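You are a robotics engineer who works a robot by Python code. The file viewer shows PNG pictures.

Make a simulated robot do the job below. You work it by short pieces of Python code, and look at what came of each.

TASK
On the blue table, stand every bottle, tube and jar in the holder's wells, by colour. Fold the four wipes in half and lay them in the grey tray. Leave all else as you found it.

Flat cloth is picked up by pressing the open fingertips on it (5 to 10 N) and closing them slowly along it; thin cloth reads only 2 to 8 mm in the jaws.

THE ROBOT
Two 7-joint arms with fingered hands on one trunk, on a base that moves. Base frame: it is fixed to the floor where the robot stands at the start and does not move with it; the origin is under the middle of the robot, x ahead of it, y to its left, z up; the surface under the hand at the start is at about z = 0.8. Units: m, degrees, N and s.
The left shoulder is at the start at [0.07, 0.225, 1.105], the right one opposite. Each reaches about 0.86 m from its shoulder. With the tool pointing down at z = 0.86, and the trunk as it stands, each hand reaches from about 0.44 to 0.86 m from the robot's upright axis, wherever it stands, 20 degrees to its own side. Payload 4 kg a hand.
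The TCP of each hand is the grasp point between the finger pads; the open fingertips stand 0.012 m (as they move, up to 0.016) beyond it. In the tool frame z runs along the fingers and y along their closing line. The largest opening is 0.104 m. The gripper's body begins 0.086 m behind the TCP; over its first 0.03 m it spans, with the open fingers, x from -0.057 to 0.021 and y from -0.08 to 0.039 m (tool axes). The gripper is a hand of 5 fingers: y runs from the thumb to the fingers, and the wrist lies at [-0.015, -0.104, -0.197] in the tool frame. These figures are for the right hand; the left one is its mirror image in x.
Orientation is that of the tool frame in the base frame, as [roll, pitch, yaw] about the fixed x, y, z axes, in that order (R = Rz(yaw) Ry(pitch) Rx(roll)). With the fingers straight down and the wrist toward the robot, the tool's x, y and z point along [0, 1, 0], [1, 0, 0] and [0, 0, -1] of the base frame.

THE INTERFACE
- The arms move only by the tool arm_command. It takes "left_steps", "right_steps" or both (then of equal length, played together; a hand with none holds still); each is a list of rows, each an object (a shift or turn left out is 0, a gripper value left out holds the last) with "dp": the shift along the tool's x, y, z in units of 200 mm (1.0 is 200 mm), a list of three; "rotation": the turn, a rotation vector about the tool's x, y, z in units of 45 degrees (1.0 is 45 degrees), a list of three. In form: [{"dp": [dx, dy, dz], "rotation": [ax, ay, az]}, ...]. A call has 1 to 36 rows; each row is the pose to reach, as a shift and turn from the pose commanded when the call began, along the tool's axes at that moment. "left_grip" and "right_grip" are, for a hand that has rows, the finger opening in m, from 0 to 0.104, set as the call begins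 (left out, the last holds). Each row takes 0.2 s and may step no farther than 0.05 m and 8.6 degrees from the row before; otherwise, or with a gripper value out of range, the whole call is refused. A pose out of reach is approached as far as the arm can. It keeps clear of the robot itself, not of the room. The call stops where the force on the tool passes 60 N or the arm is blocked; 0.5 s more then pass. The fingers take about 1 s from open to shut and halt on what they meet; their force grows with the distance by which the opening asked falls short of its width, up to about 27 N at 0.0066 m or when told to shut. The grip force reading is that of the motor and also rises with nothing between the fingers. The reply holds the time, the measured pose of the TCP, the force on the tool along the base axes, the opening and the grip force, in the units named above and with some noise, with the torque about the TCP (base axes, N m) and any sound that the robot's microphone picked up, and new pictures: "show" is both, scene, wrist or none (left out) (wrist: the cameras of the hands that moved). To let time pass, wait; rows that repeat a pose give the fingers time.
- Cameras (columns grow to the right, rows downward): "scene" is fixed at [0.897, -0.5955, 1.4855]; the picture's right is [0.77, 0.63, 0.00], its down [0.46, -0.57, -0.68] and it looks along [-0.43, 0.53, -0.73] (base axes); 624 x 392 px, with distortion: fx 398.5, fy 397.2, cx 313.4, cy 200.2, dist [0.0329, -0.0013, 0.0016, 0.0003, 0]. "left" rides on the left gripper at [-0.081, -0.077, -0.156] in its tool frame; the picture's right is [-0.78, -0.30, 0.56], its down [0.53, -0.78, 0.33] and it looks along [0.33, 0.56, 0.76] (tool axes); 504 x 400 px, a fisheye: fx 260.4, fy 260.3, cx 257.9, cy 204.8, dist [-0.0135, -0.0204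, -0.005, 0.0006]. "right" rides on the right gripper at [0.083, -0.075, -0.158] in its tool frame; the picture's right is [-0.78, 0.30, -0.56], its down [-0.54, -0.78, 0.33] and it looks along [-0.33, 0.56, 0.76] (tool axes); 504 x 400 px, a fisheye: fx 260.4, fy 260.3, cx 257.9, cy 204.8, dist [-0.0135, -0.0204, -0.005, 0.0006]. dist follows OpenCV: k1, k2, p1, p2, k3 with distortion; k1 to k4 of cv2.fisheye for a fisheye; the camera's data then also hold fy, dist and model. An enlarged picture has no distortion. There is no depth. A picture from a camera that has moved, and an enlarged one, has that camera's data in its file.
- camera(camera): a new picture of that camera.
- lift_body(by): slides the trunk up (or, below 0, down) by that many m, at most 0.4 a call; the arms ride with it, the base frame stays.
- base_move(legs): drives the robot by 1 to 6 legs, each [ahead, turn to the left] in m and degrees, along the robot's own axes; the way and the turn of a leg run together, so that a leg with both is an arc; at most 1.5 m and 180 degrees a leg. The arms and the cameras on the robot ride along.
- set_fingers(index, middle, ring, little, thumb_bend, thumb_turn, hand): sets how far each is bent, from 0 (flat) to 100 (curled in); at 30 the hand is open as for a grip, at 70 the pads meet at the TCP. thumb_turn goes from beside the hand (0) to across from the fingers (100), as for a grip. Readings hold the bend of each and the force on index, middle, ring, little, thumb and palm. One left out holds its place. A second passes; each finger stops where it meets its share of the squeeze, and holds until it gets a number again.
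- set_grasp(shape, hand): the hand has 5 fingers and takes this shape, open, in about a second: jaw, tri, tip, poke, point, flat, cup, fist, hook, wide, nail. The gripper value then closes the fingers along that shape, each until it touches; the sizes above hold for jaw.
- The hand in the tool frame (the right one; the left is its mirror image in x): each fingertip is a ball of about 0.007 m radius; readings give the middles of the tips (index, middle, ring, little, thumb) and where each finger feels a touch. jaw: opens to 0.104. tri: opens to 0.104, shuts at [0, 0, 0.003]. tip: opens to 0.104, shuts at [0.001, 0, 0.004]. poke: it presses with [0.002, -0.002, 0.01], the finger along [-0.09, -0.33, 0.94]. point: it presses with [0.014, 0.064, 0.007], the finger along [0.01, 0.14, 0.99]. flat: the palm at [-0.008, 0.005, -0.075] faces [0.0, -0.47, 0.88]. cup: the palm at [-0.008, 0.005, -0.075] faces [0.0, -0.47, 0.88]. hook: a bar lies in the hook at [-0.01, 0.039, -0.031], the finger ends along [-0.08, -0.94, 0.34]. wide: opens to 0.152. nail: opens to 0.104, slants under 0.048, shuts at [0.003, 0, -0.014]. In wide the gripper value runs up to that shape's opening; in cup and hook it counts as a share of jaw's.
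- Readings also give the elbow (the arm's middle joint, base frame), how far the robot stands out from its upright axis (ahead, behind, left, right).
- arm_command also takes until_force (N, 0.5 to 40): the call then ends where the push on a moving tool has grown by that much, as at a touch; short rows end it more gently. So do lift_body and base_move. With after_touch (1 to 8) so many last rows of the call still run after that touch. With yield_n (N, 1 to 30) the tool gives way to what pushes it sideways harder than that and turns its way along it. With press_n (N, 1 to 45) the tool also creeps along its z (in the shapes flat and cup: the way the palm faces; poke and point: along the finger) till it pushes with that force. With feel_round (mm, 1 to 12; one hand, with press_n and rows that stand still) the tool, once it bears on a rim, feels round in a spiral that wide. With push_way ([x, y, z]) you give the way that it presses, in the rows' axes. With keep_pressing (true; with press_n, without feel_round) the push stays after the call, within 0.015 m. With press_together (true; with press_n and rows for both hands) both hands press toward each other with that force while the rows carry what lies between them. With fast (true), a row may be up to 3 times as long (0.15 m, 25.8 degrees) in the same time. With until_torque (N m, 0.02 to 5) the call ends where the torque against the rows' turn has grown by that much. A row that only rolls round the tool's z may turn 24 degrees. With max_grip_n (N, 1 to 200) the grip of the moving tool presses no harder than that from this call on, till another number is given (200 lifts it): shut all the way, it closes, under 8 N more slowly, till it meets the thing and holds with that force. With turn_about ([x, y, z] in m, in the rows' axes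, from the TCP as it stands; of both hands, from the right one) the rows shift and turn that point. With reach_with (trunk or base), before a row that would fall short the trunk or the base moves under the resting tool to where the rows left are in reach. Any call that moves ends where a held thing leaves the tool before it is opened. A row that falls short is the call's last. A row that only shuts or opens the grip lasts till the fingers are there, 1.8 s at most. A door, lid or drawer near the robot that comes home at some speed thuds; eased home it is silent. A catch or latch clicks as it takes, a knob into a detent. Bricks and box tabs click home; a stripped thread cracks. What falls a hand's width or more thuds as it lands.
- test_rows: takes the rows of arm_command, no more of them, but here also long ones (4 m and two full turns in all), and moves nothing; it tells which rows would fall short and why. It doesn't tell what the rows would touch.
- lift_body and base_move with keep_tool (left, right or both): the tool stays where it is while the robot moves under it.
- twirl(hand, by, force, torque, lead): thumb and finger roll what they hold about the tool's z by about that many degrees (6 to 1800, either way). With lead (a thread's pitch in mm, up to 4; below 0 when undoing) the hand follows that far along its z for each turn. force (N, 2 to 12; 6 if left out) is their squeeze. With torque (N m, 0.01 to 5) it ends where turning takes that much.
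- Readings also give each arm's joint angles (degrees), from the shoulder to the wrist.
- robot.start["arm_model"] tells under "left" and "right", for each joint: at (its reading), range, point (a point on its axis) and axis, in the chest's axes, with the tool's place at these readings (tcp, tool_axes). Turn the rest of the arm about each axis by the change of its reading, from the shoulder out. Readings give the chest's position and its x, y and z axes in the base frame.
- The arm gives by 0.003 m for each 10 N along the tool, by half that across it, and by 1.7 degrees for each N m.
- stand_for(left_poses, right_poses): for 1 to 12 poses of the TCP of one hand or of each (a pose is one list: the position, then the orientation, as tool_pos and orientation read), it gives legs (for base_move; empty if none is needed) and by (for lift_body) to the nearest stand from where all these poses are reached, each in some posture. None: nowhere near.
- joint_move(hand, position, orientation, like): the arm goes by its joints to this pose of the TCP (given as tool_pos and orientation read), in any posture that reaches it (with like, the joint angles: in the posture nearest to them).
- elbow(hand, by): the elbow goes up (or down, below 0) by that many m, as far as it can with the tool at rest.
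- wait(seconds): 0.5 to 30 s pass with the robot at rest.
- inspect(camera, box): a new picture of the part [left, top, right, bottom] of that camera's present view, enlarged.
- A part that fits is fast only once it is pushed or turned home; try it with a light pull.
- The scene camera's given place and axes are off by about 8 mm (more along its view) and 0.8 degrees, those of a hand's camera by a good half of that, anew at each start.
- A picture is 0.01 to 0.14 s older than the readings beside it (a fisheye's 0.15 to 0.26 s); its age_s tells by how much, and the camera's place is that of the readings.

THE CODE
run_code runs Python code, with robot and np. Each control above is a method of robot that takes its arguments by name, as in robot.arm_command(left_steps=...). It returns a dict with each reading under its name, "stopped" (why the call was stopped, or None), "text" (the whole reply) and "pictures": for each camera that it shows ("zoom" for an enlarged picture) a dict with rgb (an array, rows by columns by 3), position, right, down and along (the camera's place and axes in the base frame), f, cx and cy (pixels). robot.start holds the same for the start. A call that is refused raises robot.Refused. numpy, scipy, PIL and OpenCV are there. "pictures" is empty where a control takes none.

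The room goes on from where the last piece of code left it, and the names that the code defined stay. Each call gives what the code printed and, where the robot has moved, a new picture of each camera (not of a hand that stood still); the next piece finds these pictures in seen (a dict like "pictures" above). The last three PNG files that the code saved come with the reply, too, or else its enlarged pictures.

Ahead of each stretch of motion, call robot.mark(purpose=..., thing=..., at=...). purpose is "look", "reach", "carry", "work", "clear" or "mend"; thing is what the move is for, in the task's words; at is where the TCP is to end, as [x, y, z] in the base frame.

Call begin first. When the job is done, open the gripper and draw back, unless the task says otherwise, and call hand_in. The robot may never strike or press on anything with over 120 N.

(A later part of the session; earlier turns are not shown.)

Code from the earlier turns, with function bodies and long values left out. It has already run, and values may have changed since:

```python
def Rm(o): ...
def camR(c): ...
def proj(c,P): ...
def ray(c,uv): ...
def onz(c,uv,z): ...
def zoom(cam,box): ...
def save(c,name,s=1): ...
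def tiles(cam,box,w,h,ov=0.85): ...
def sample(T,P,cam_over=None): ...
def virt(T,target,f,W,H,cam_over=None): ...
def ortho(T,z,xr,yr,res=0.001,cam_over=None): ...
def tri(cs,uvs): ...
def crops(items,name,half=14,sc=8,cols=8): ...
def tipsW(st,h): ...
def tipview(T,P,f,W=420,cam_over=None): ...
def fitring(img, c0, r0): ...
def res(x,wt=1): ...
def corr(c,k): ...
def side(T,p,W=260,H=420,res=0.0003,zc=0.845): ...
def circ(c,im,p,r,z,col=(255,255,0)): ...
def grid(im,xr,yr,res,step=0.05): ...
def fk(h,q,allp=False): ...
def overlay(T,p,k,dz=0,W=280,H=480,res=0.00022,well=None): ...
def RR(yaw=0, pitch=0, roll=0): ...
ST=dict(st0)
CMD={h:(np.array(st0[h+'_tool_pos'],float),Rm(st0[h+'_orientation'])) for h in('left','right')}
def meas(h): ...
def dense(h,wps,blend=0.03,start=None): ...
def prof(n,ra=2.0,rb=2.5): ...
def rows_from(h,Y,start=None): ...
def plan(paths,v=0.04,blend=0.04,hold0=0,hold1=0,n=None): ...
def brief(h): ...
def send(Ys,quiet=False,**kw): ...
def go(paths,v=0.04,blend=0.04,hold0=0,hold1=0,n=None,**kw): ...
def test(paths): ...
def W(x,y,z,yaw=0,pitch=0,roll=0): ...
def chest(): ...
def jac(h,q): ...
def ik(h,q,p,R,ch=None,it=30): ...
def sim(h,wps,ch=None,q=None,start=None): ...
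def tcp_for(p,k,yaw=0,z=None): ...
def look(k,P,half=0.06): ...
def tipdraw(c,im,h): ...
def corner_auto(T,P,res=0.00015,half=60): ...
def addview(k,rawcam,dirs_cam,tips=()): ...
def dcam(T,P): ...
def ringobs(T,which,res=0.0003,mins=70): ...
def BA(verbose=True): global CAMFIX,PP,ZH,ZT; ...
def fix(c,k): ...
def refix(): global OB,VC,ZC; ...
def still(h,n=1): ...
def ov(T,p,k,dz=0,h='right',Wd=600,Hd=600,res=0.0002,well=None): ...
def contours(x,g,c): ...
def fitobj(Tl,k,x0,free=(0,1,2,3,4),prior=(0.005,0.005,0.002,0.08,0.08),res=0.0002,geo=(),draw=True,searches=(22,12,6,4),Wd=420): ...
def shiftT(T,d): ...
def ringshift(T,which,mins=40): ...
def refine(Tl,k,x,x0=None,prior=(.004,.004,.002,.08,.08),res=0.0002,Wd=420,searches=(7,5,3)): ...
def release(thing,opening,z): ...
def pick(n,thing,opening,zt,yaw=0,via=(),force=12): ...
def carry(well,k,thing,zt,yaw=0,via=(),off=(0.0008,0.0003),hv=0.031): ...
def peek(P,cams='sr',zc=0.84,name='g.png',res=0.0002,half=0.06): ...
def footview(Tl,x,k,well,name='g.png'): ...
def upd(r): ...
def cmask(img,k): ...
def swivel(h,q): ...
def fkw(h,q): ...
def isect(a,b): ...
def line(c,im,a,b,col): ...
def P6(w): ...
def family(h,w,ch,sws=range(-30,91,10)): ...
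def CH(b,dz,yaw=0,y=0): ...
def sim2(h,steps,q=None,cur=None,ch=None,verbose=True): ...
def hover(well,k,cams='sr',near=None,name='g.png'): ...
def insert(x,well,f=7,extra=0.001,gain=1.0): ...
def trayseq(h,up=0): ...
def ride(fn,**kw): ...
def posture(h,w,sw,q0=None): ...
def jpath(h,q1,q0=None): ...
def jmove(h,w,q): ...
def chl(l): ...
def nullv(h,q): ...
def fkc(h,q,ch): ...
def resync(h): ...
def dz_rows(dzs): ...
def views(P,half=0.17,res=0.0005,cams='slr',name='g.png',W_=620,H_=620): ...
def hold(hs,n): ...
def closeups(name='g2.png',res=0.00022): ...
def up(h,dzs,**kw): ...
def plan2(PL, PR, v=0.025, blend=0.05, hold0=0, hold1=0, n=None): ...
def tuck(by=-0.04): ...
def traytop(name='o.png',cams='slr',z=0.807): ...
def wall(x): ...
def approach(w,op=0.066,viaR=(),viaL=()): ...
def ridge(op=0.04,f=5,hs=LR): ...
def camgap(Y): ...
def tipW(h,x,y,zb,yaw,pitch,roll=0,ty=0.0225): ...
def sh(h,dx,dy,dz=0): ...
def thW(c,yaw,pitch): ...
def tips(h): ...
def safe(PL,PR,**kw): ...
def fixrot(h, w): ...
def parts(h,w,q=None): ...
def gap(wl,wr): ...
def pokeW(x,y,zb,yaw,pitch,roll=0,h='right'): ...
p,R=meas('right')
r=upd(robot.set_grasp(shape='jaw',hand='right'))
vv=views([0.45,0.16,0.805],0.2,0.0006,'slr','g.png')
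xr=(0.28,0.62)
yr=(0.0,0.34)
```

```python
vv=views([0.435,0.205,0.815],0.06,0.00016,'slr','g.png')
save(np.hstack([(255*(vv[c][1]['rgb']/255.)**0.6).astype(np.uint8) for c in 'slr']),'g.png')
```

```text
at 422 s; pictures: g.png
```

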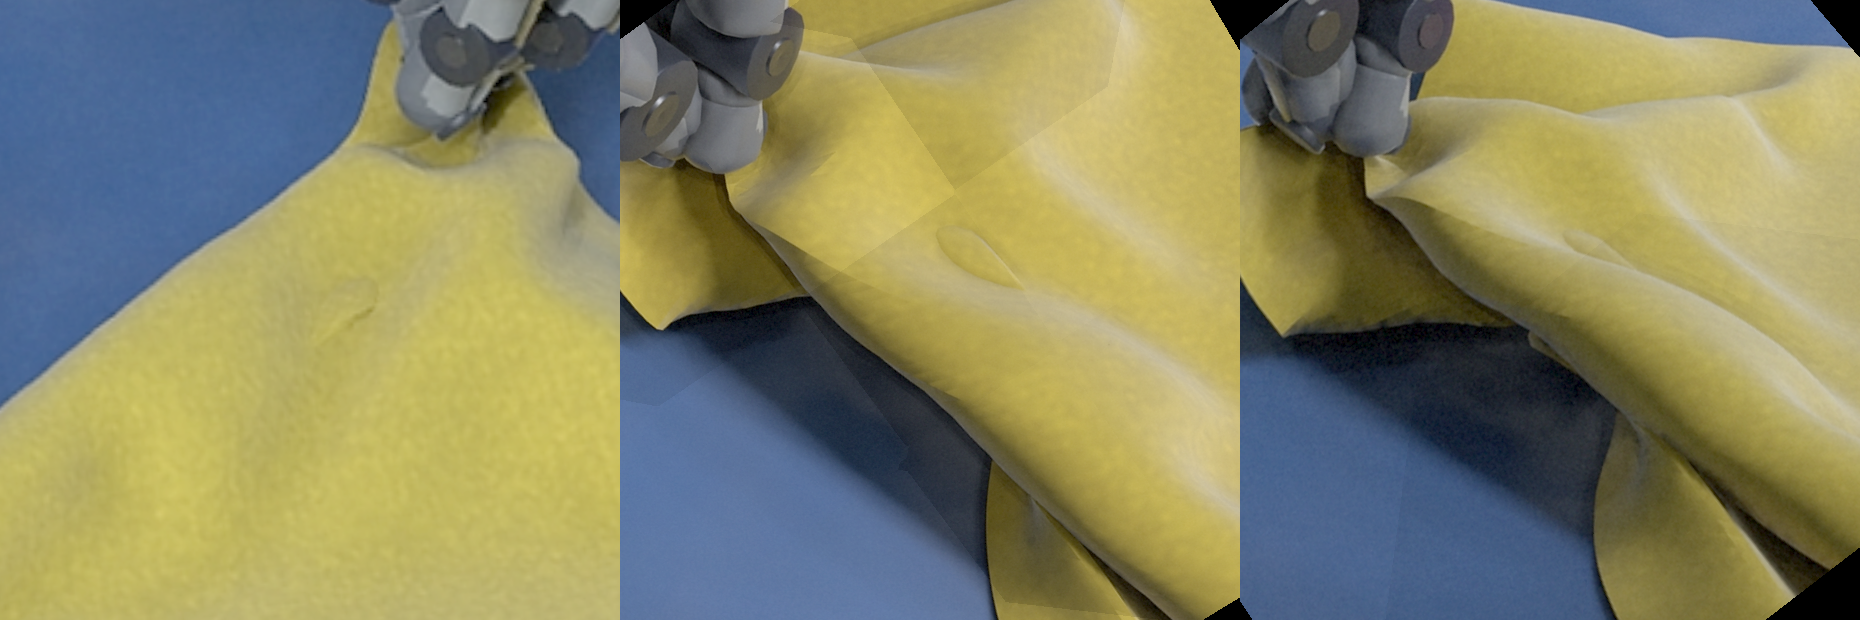

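```python
wl=W(0.434,0.252,0.838,2,-8,-3); wr=W(0.4375,0.091,0.8135,14,0,0)
fixrot('right',None)
Y=plan2([wl,wl,wl],[W(0.40,0.086,0.846,22,3,2),W(0.4375,0.091,0.83,14,0,0),wr],v=0.025,blend=0.02)
print(camgap(Y),gap(wl,wr))
robot.mark(purpose='reach',thing='yellow wipe',at=wr[0].tolist())
r=send(Y,right_grip=0.05)
print(ST['right_fingertips'],ST['right_bend'],tips('right'))
closeups()
```

```text
[0.154 0.143 0.126 0.11  0.083 0.054 0.054 0.057] [(np.float64(0.019), 'cam', 'cam'), (np.float64(0.027), 'cam', 'mount'), (np.float64(0.027), 'mount', 'cam')]
left p [0.4345 0.2525 0.838 ] err mm [0.5 0.5 0. ] rot err [ 0.06  0.19 -0.33] F [0.6, 1.7, -1.5] open 0.0 gf 25.0 ff [0.0, 0.0, 0.1, 0.0, 0.0, 0.0] elbow [0.085, 0.278, 0.899]
right p [0.4377 0.0905 0.8137] err mm [ 0.2 -0.5  0.2] rot err [-0.07 -0.12 -0.3 ] F [1.7, 0.8, -0.1] open 0.0492 gf 0.1 ff [0.1, 0.0, 0.0, 0.0, 0.1, 0.0] elbow [0.267, -0.25, 0.996]
  >> ["left joints allow a turn about the tool's z of: [200.0, -90.0]", "right joints allow a turn about the tool's z of: [40.0, -120.0]"]
[[0.0059, 0.0316, 0.0041], [-0.0112, 0.032, 0.0042], [-0.0272, 0.0325, -0.0001], [-0.0421, 0.035, -0.0121], [0.0, -0.0316, 0.003]] [51.0, 51.0, 50.0, 51.0, 50.0, 100.0] [[0.467, 0.1037, 0.8096], [0.4715, 0.0872, 0.8096], [0.407, 0.083, 0.8106]]
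at 424 s; pictures: scene, right, left, g2.png
```

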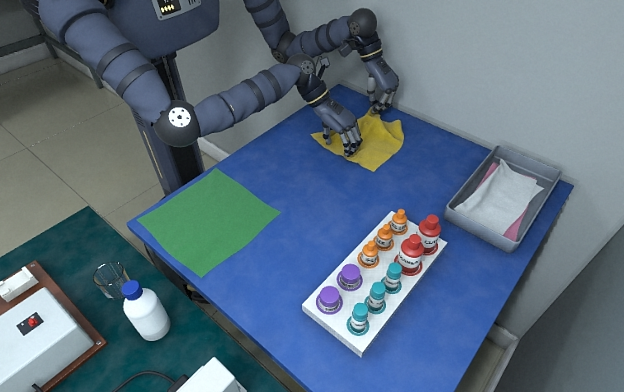

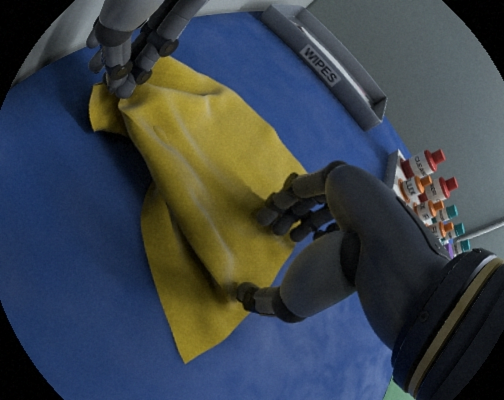

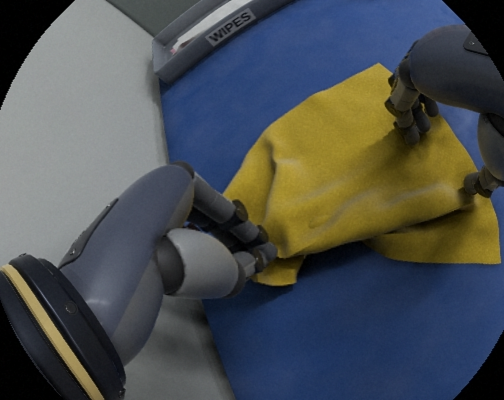

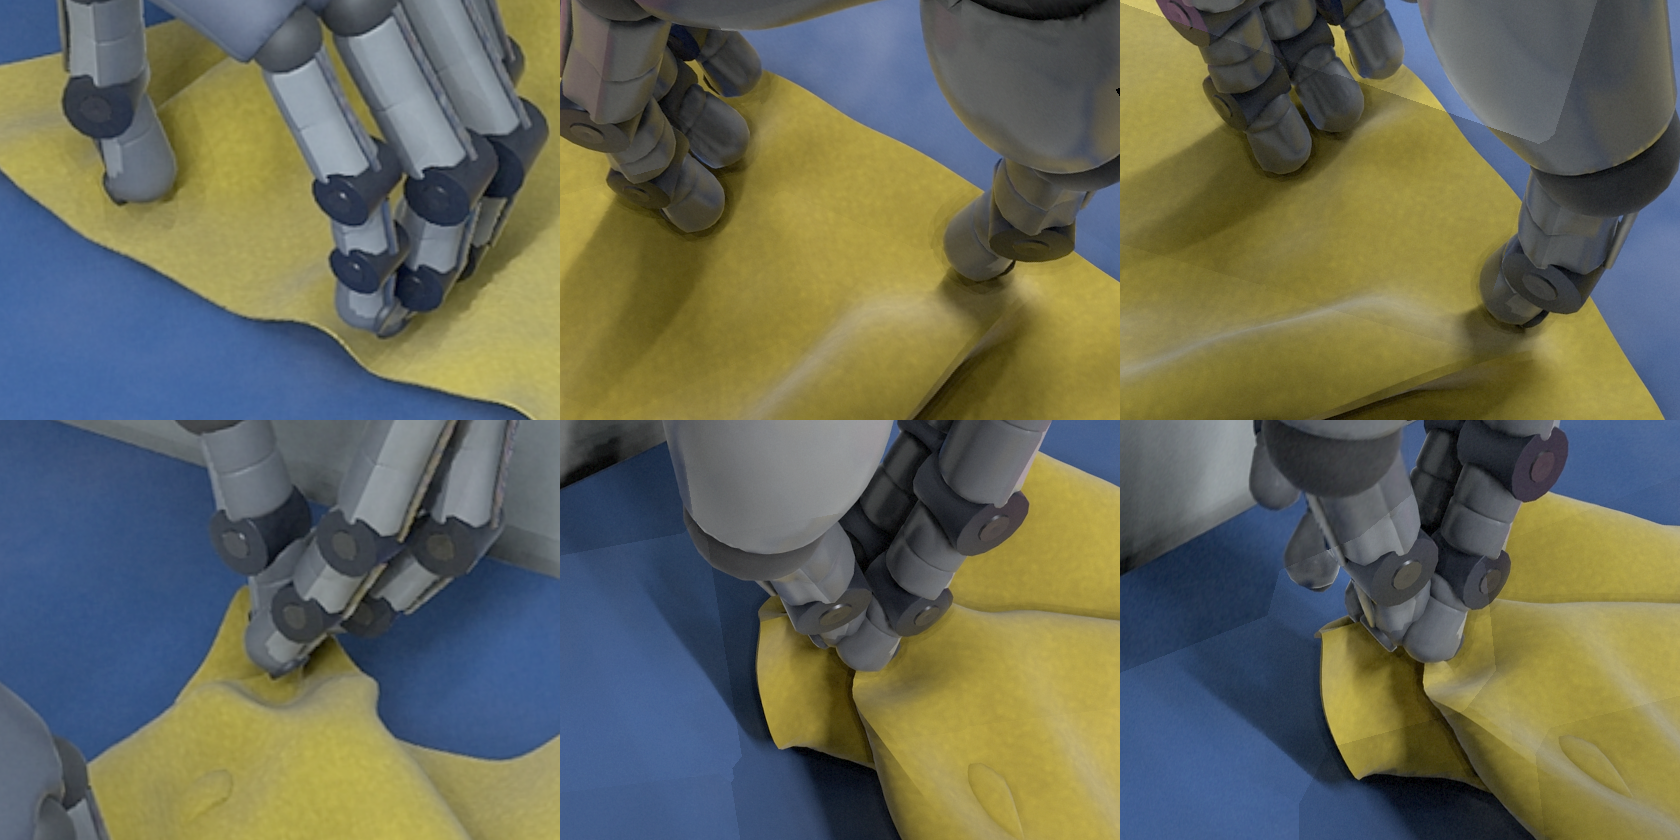

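```python
robot.mark(purpose='work',thing='yellow wipe',at=[0.4375,0.091,0.812])
r=go({'right':[W(0.4375,0.091,0.8118,14,0.9,0)]},n=2,hold1=3,press_n=6); resync('right'); print(tips('right'))
r=upd(robot.set_fingers(index=59,middle=59,ring=58,little=58,thumb_bend=58,hand='right')); brief('right'); print(r['stopped'],ST['right_bend'],tips('right'))
closeups()
```

```text
right p [0.4378 0.0904 0.8121] err mm [ 0.3 -0.6  0.3] rot err [-0.02  0.51 -0.2 ] F [2.2, 1.0, 5.3] open 0.0498 gf 0.1 ff [0.0, 0.0, 0.0, 0.0, 0.0, 0.1] elbow [0.265, -0.251, 0.994]
  >> ["right joints allow a turn about the tool's z of: [40.0, -130.0]"]
[[0.4671, 0.1037, 0.8082], [0.4716, 0.0872, 0.8081], [0.4071, 0.0829, 0.8089]]
right p [0.4364 0.0905 0.8123] err mm [-1.4  0.1  0.2] rot err [-0.05  0.61 -0.2 ] F [-0.3, -0.8, 6.0] open 0.0373 gf 0.1 ff [0.0, 0.0, 0.1, 0.0, 0.1, 0.0] elbow [0.265, -0.251, 0.994]
None [59.0, 59.0, 57.0, 57.0, 53.0, 100.0] [[0.4548, 0.1008, 0.8084], [0.46, 0.0853, 0.8077], [0.4056, 0.0839, 0.8086]]
at 427 s; pictures: scene, right, g2.png
```

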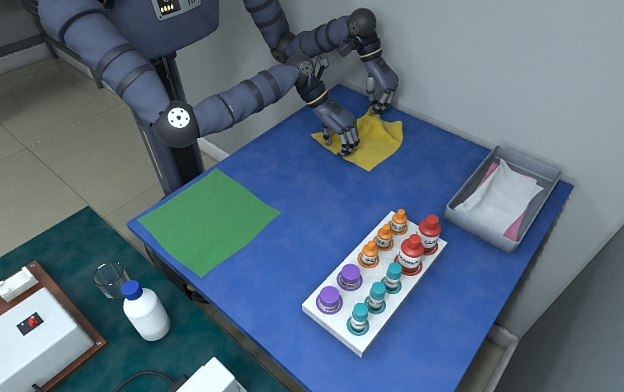

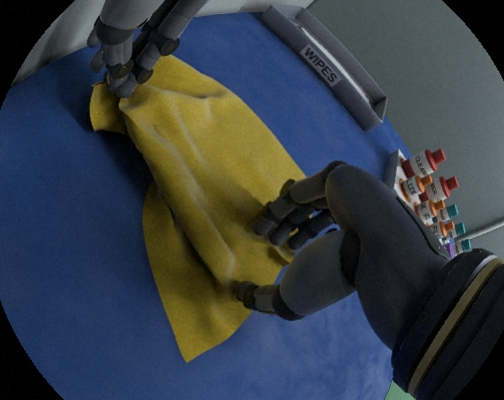

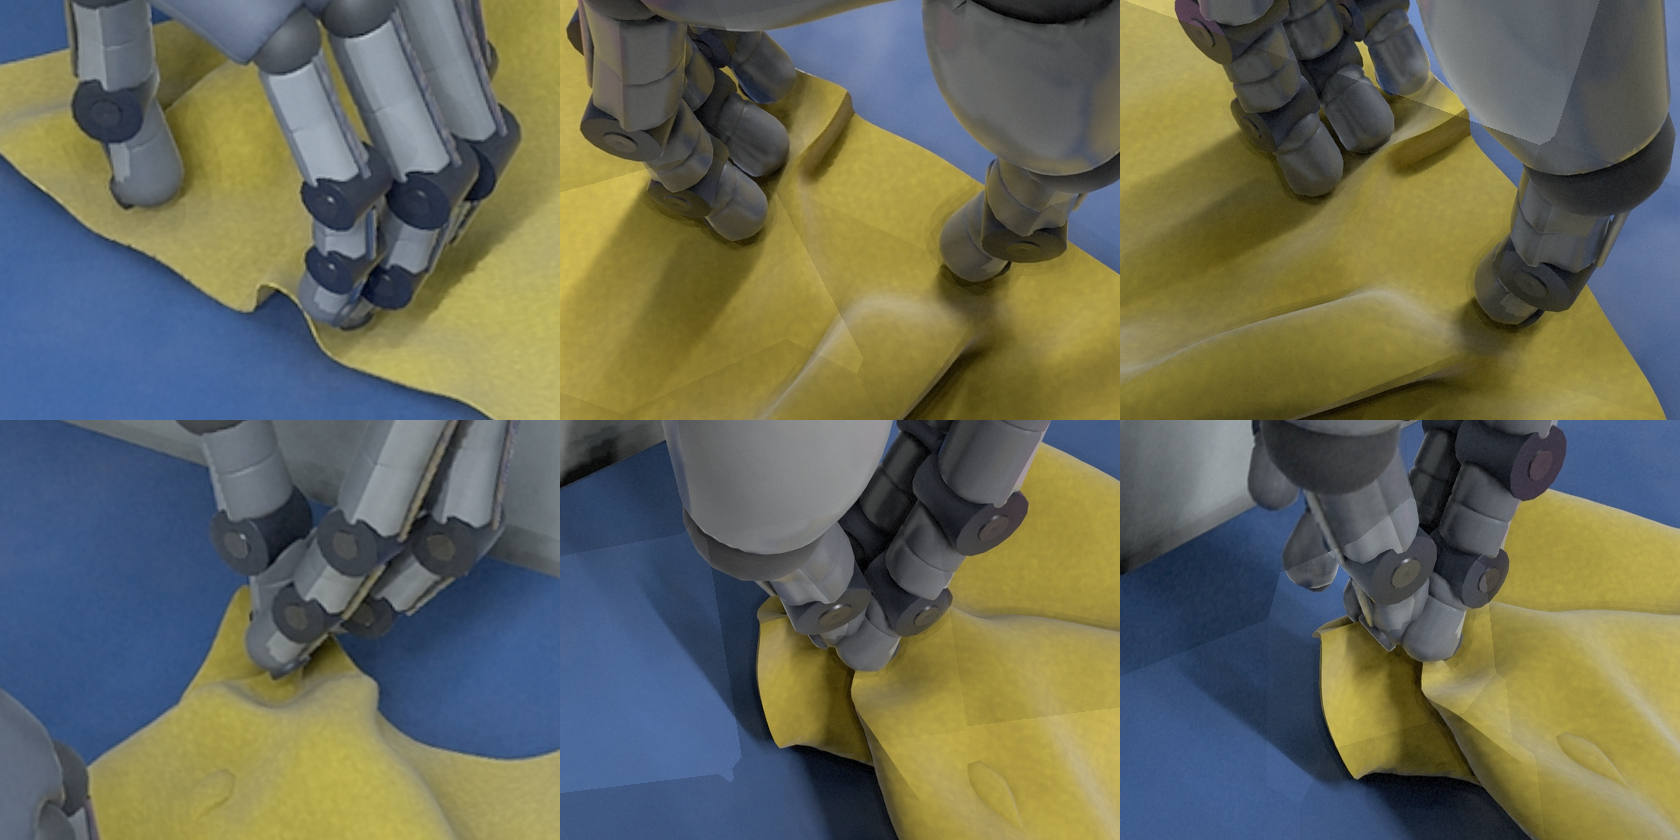

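```python
r=upd(robot.set_fingers(index=68,middle=68,ring=66,little=66,hand='right')); brief('right'); print(r['stopped'],ST['right_bend'],tips('right'))
closeups('g1.png')
r=upd(robot.set_fingers(thumb_bend=62,hand='right')); brief('right'); print(r['stopped'],ST['right_bend'],tips('right'))
closeups()
```

```text
right p [0.438  0.0914 0.8122] err mm [0.2 1.  0.1] rot err [ 0.05 -0.19 -0.2 ] F [1.9, 0.9, 5.5] open 0.0195 gf 0.2 ff [0.0, 0.0, 0.0, 0.1, 0.0, 0.0] elbow [0.265, -0.251, 0.994]
None [68.0, 67.0, 66.0, 66.0, 56.0, 100.0] [[0.4461, 0.0997, 0.8076], [0.4506, 0.0831, 0.8085], [0.4143, 0.0861, 0.8079]]
right p [0.4366 0.0913 0.8131] err mm [-1.2  0.9  1. ] rot err [ 0.05  0.22 -0.1 ] F [-0.9, 0.3, 7.5] open 0.0168 gf 0.1 ff [0.0, 0.0, 0.0, 0.0, 0.1, 0.0] elbow [0.265, -0.251, 0.994]
None [68.0, 68.0, 66.0, 66.0, 61.0, 100.0] [[0.4447, 0.0996, 0.8084], [0.4492, 0.083, 0.8093], [0.415, 0.0873, 0.8089]]
at 429 s; pictures: scene, right, g1.png, g2.png
```

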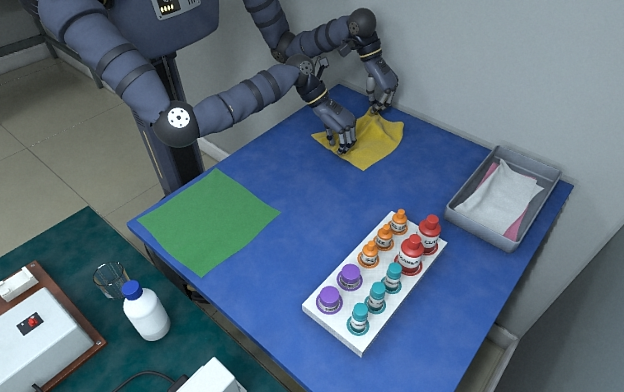

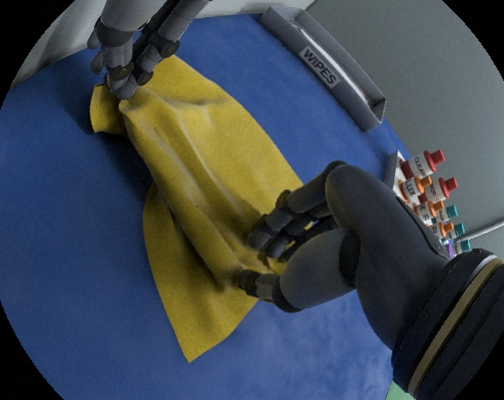

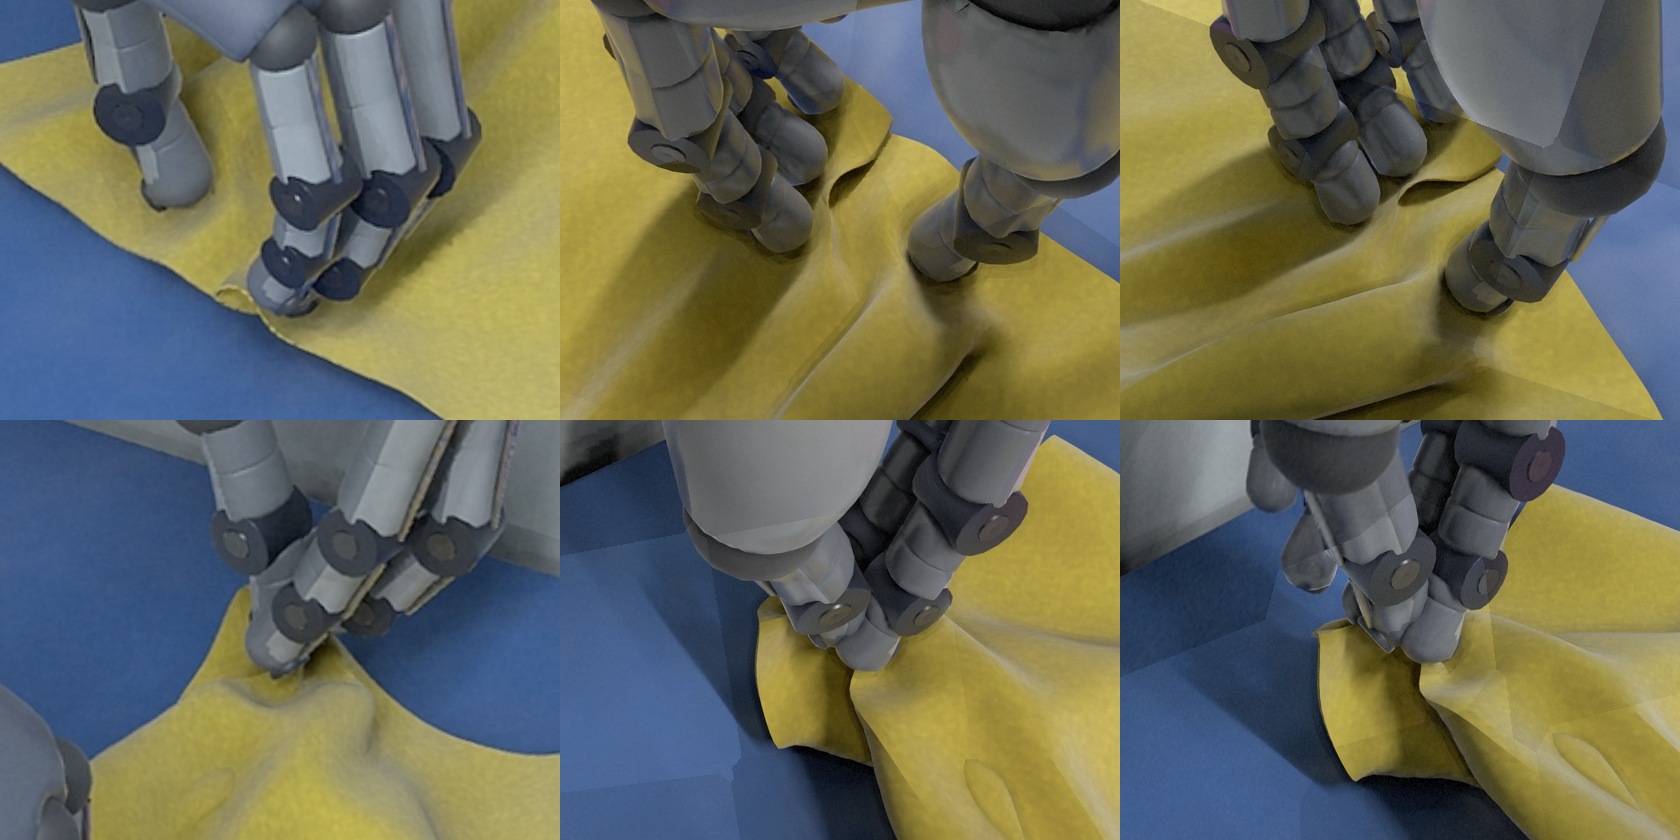

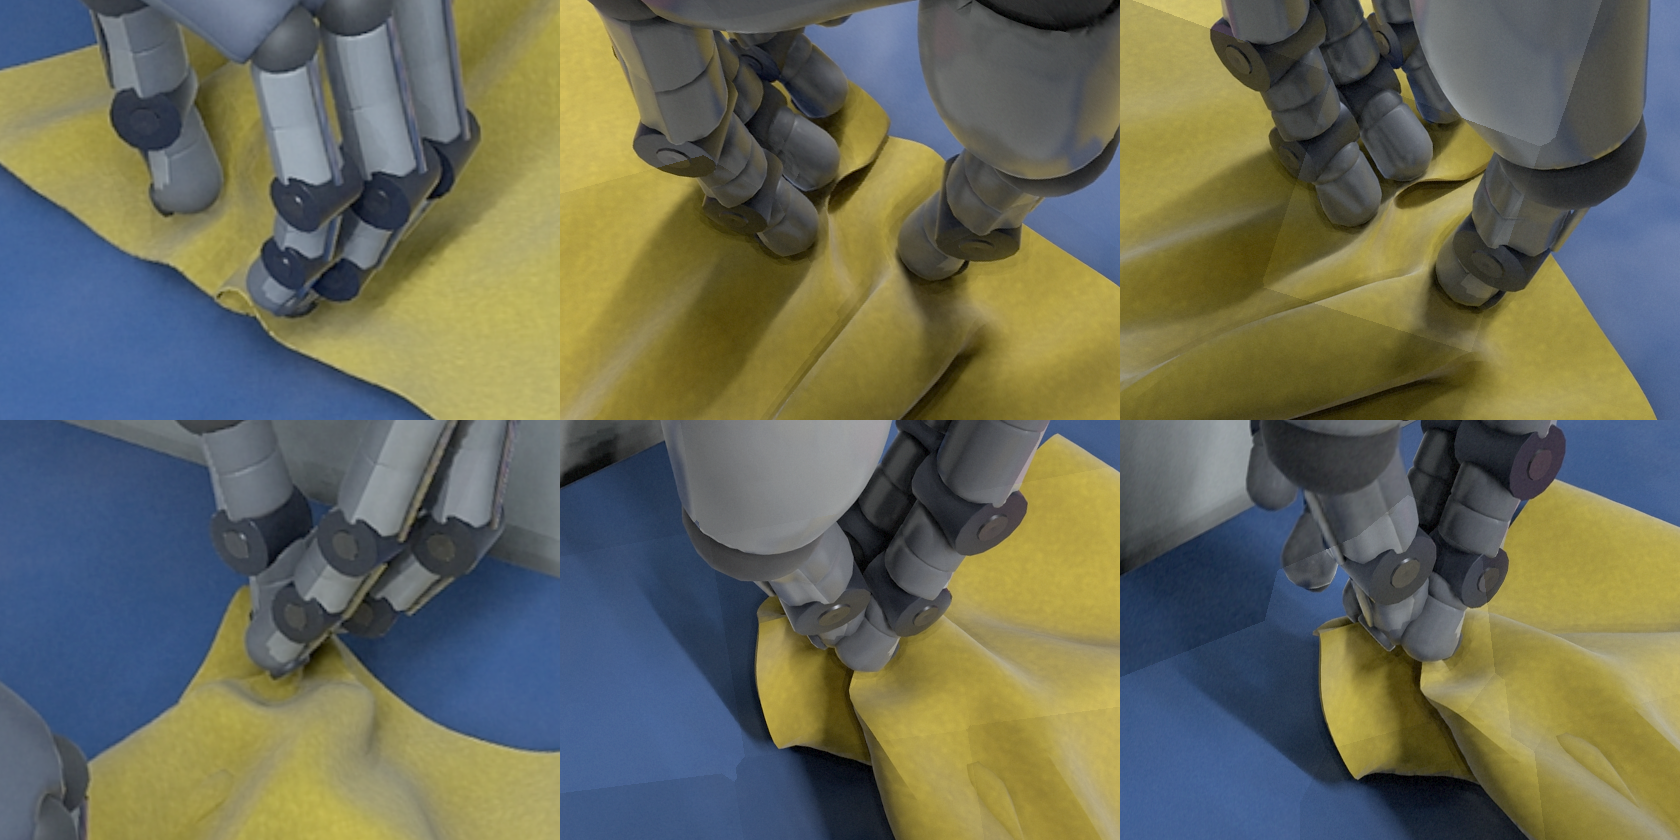

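```python
d=-0.014*np.array([np.cos(np.radians(14)),np.sin(np.radians(14))])
r=go({'right':[sh('right',d[0],d[1],0)]},n=5,hold1=2,right_grip=0.0,max_grip_n=4); print(ST['right_bend'],tips('right'),ST['right_fingertips'])
closeups()
```

```text
right p [0.4253 0.0882 0.8126] err mm [1.1 1.2 0.5] rot err [ 0.15 -0.17 -0.2 ] F [3.8, 1.2, 5.8] open 0.0 gf 4.0 ff [0.0, 0.0, 0.1, 0.1, 0.0, 0.0] elbow [0.261, -0.256, 0.989]
  >> ["right joints allow a turn about the tool's z of: [40.0, -130.0]"]
[70.0, 71.0, 72.0, 72.0, 68.0, 100.0] [[0.4256, 0.0938, 0.8081], [0.4301, 0.0779, 0.8083], [0.4149, 0.0863, 0.8088]] [[0.0054, 0.0015, 0.0045], [-0.0112, 0.0021, 0.0043], [-0.0278, 0.0007, 0.0015], [-0.0417, 0.0017, -0.0119], [0.0006, -0.0106, 0.0036]]
at 431 s; pictures: scene, right, g2.png
```

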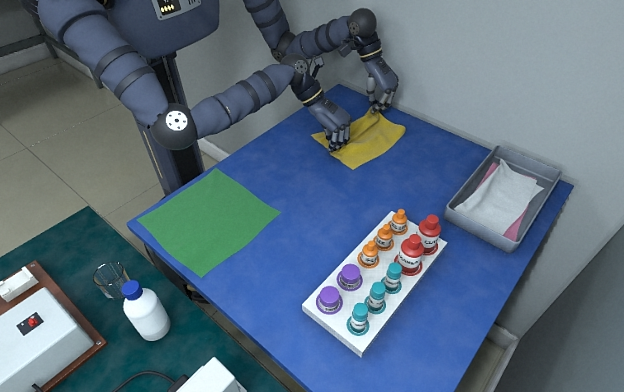

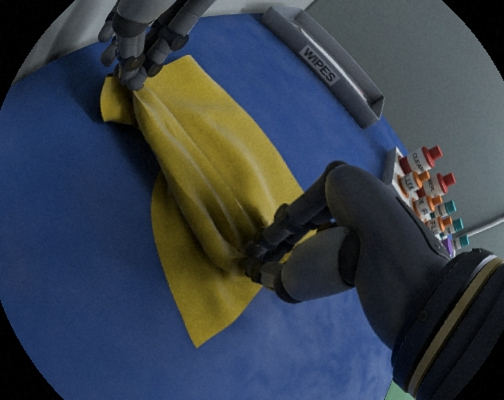

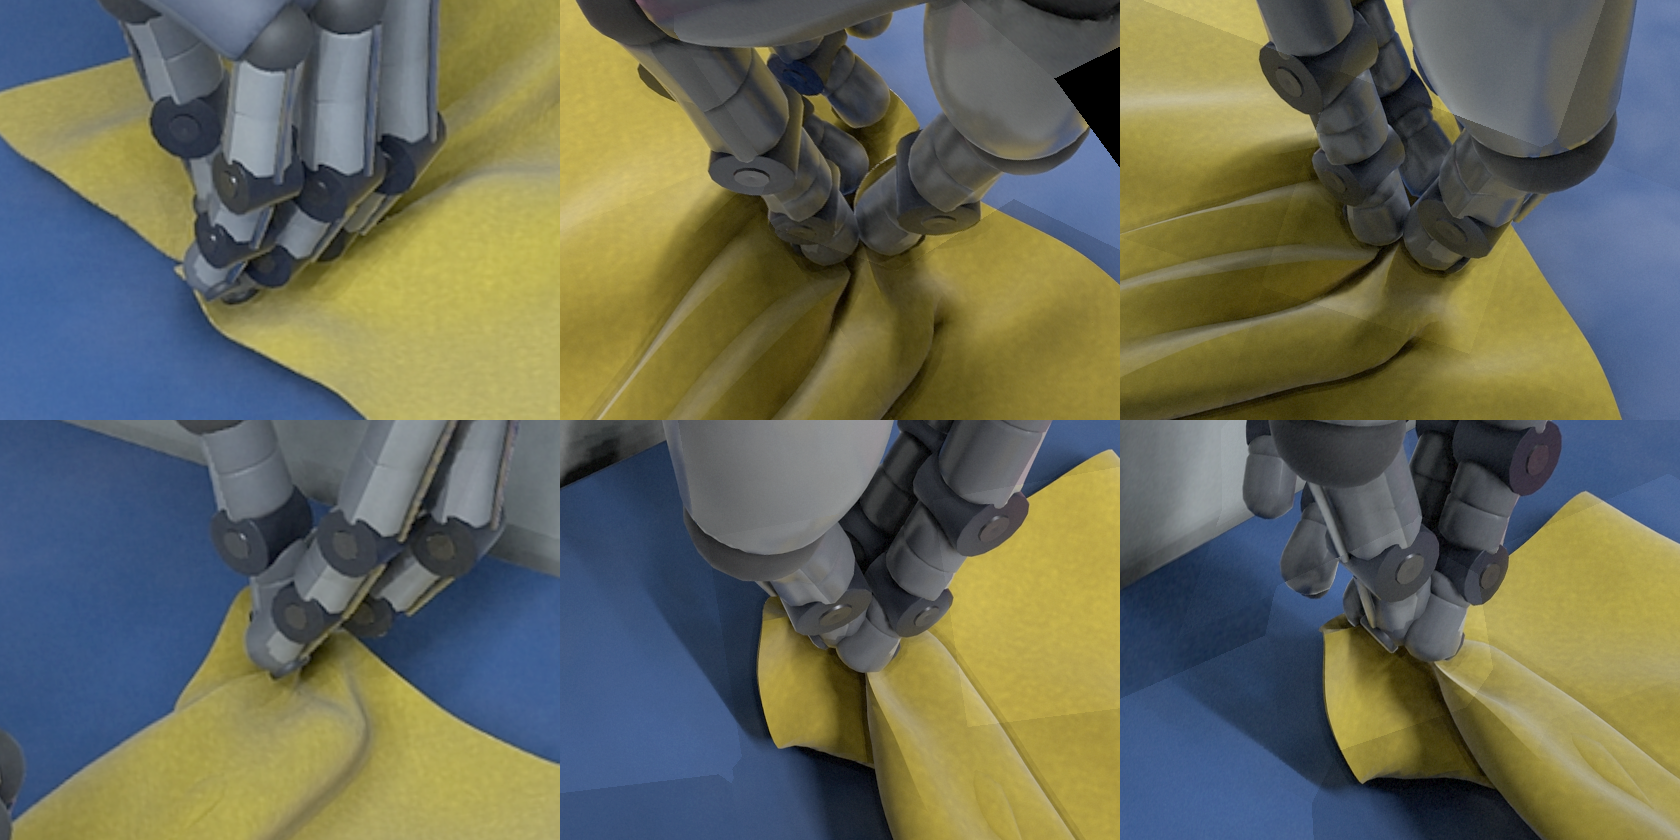

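```python
vv=views([0.422,0.083,0.805],0.04,0.0001,'slr','g.png')
save(np.hstack([(255*(vv[c][1]['rgb']/255.)**0.55).astype(np.uint8) for c in 'slr']),'g.png')
vv=views([0.45,0.16,0.805],0.2,0.0006,'slr','g1.png')
xr=(0.28,0.62);yr=(0.0,0.34)
save(np.hstack([grid(ortho(vv[c][0],0.801,xr,yr,0.00055),xr,yr,0.00055) for c in 'slr']),'o.png')
```

```text
at 431 s; pictures: g.png, g1.png, o.png
```

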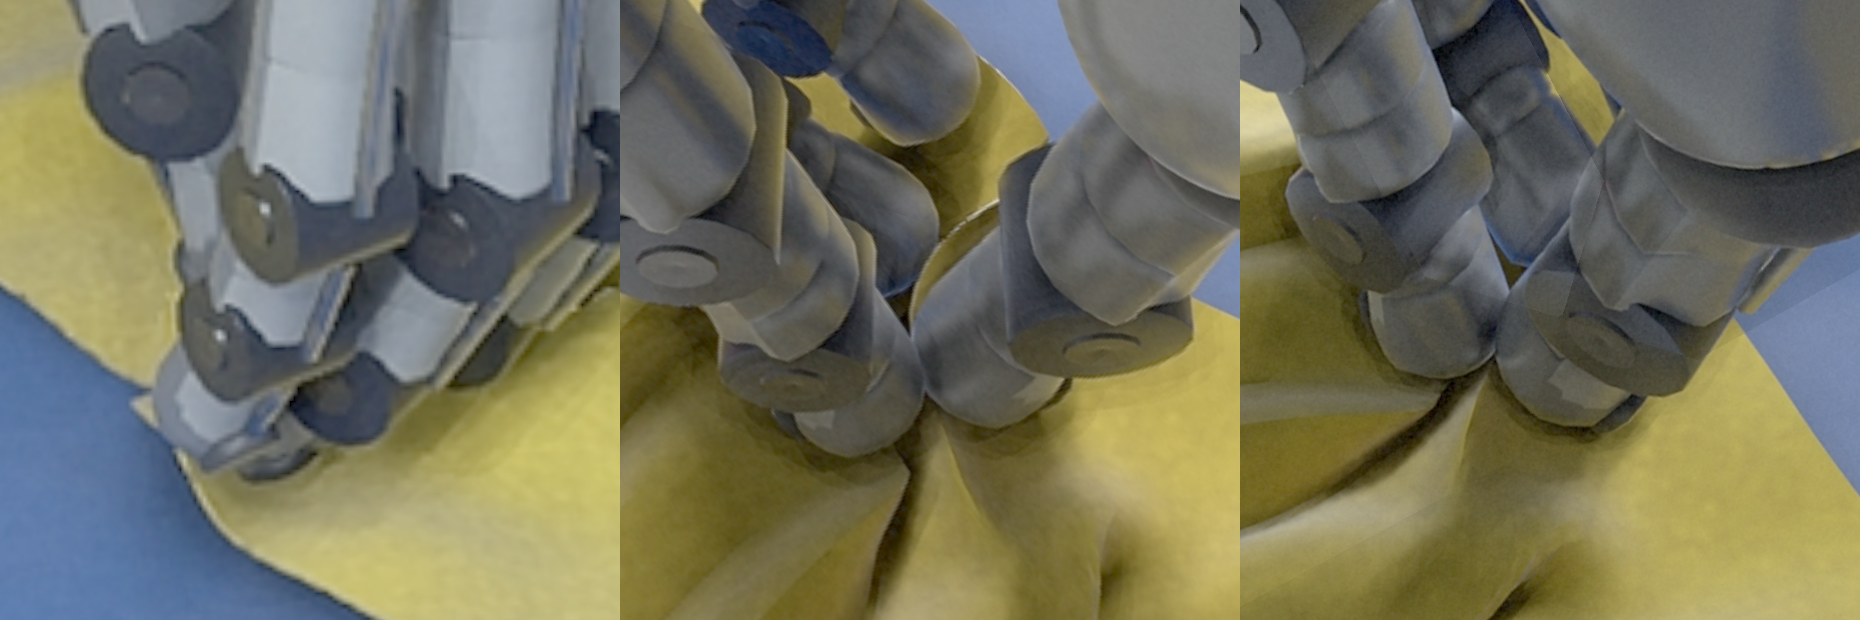

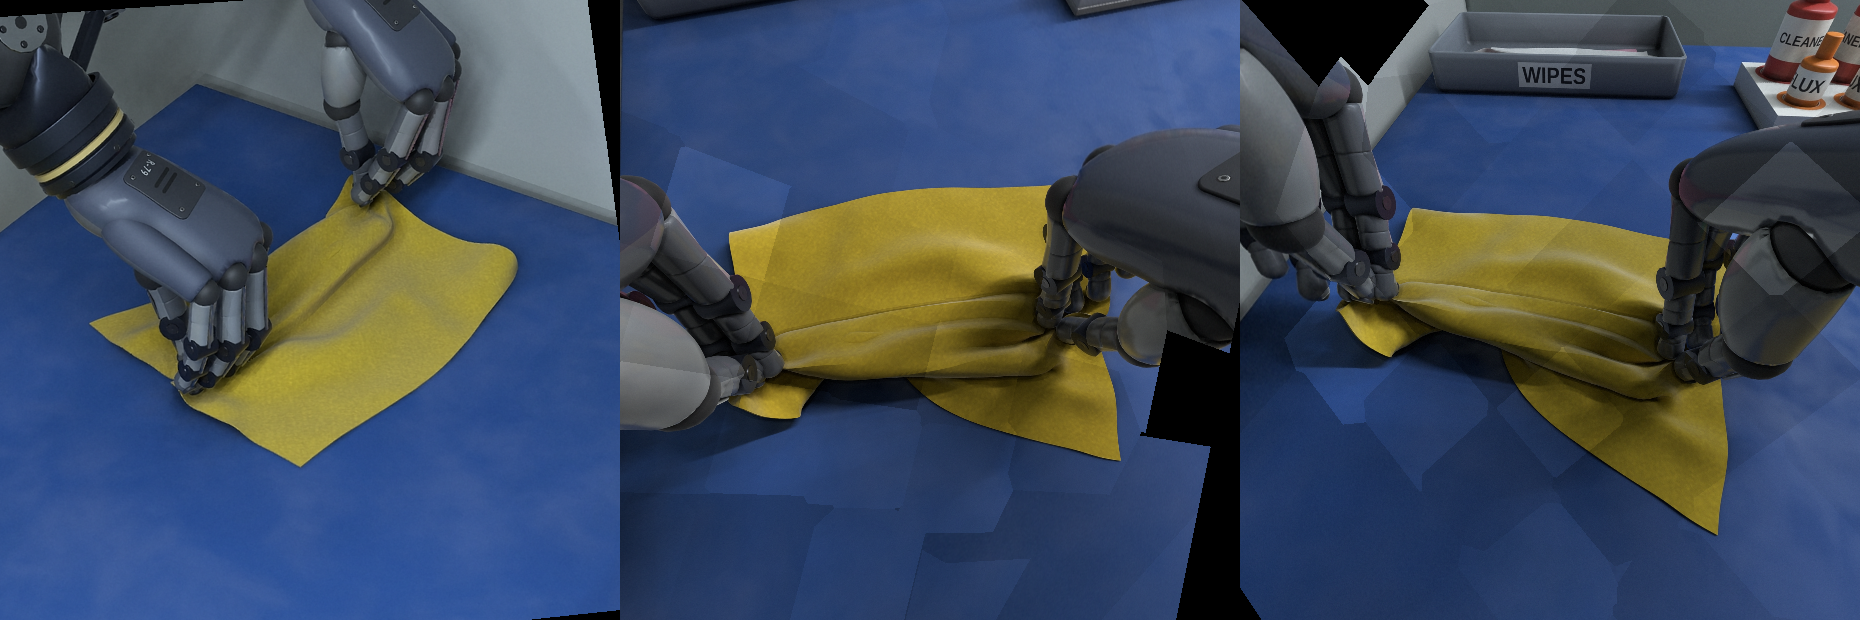

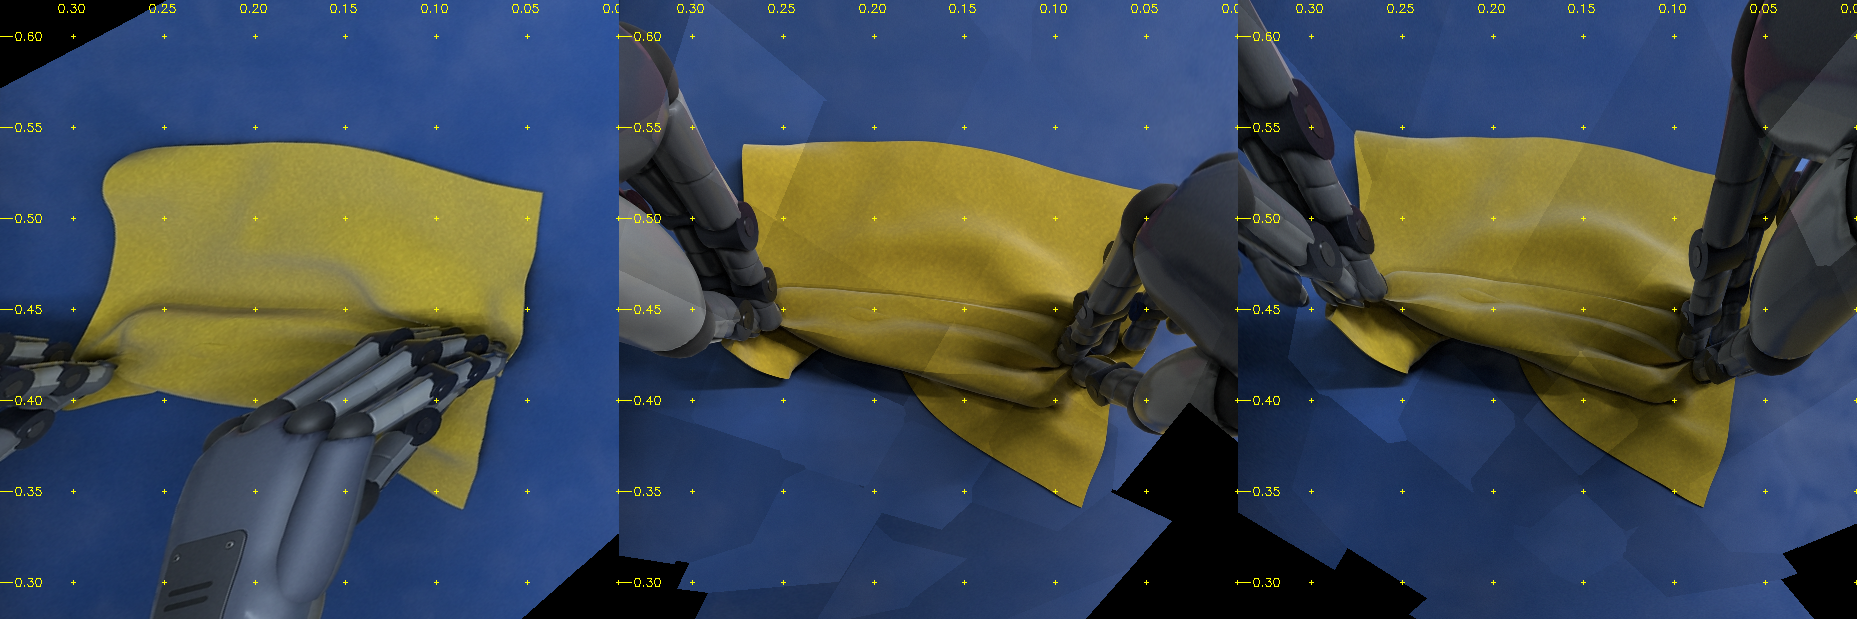

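```python
r=up('right',[0,0.0005,0.001,0.002],right_grip=0.0,max_grip_n=25); print(ST['right_bend'])
fixrot('right',None)
robot.mark(purpose='carry',thing='yellow wipe',at=[0.428,0.089,0.84])
r=go({'right':[W(0.429,0.089,0.84,14,1,0)]},v=0.008)
closeups()
vv=views([0.45,0.16,0.805],0.2,0.0006,'slr','g1.png')
```

```text
right p [0.4243 0.087  0.8121] err mm [ 0.1 -0.  -2. ] rot err [ 0.02 -0.1  -0.2 ] F [2.3, -0.3, 1.7] open 0.0 gf 25.5 ff [0.0, 0.0, 0.0, 0.1, 0.0, 0.1] elbow [0.261, -0.257, 0.989]
  >> ["right joints allow a turn about the tool's z of: [40.0, -130.0]"]
[[0.0063, 0.0012, 0.0047], [-0.0067, 0.0016, 0.0032], [-0.0278, 0.0007, 0.0015], [-0.0417, 0.0017, -0.0119], [0.0009, -0.0091, 0.0024]]
[70.0, 72.0, 72.0, 72.0, 68.0, 100.0]
right p [0.4287 0.0893 0.8387] err mm [-0.3  0.3 -1.3] rot err [-0.02  0.1  -0.2 ] F [0.8, 0.2, -1.5] open 0.0 gf 25.2 ff [0.0, 0.0, 0.0, 0.1, 0.0, 0.0] elbow [0.268, -0.254, 0.998]
  >> ["right joints allow a turn about the tool's z of: [40.0, -140.0]"]
at 433 s; pictures: scene, right, g2.png, g1.png
```

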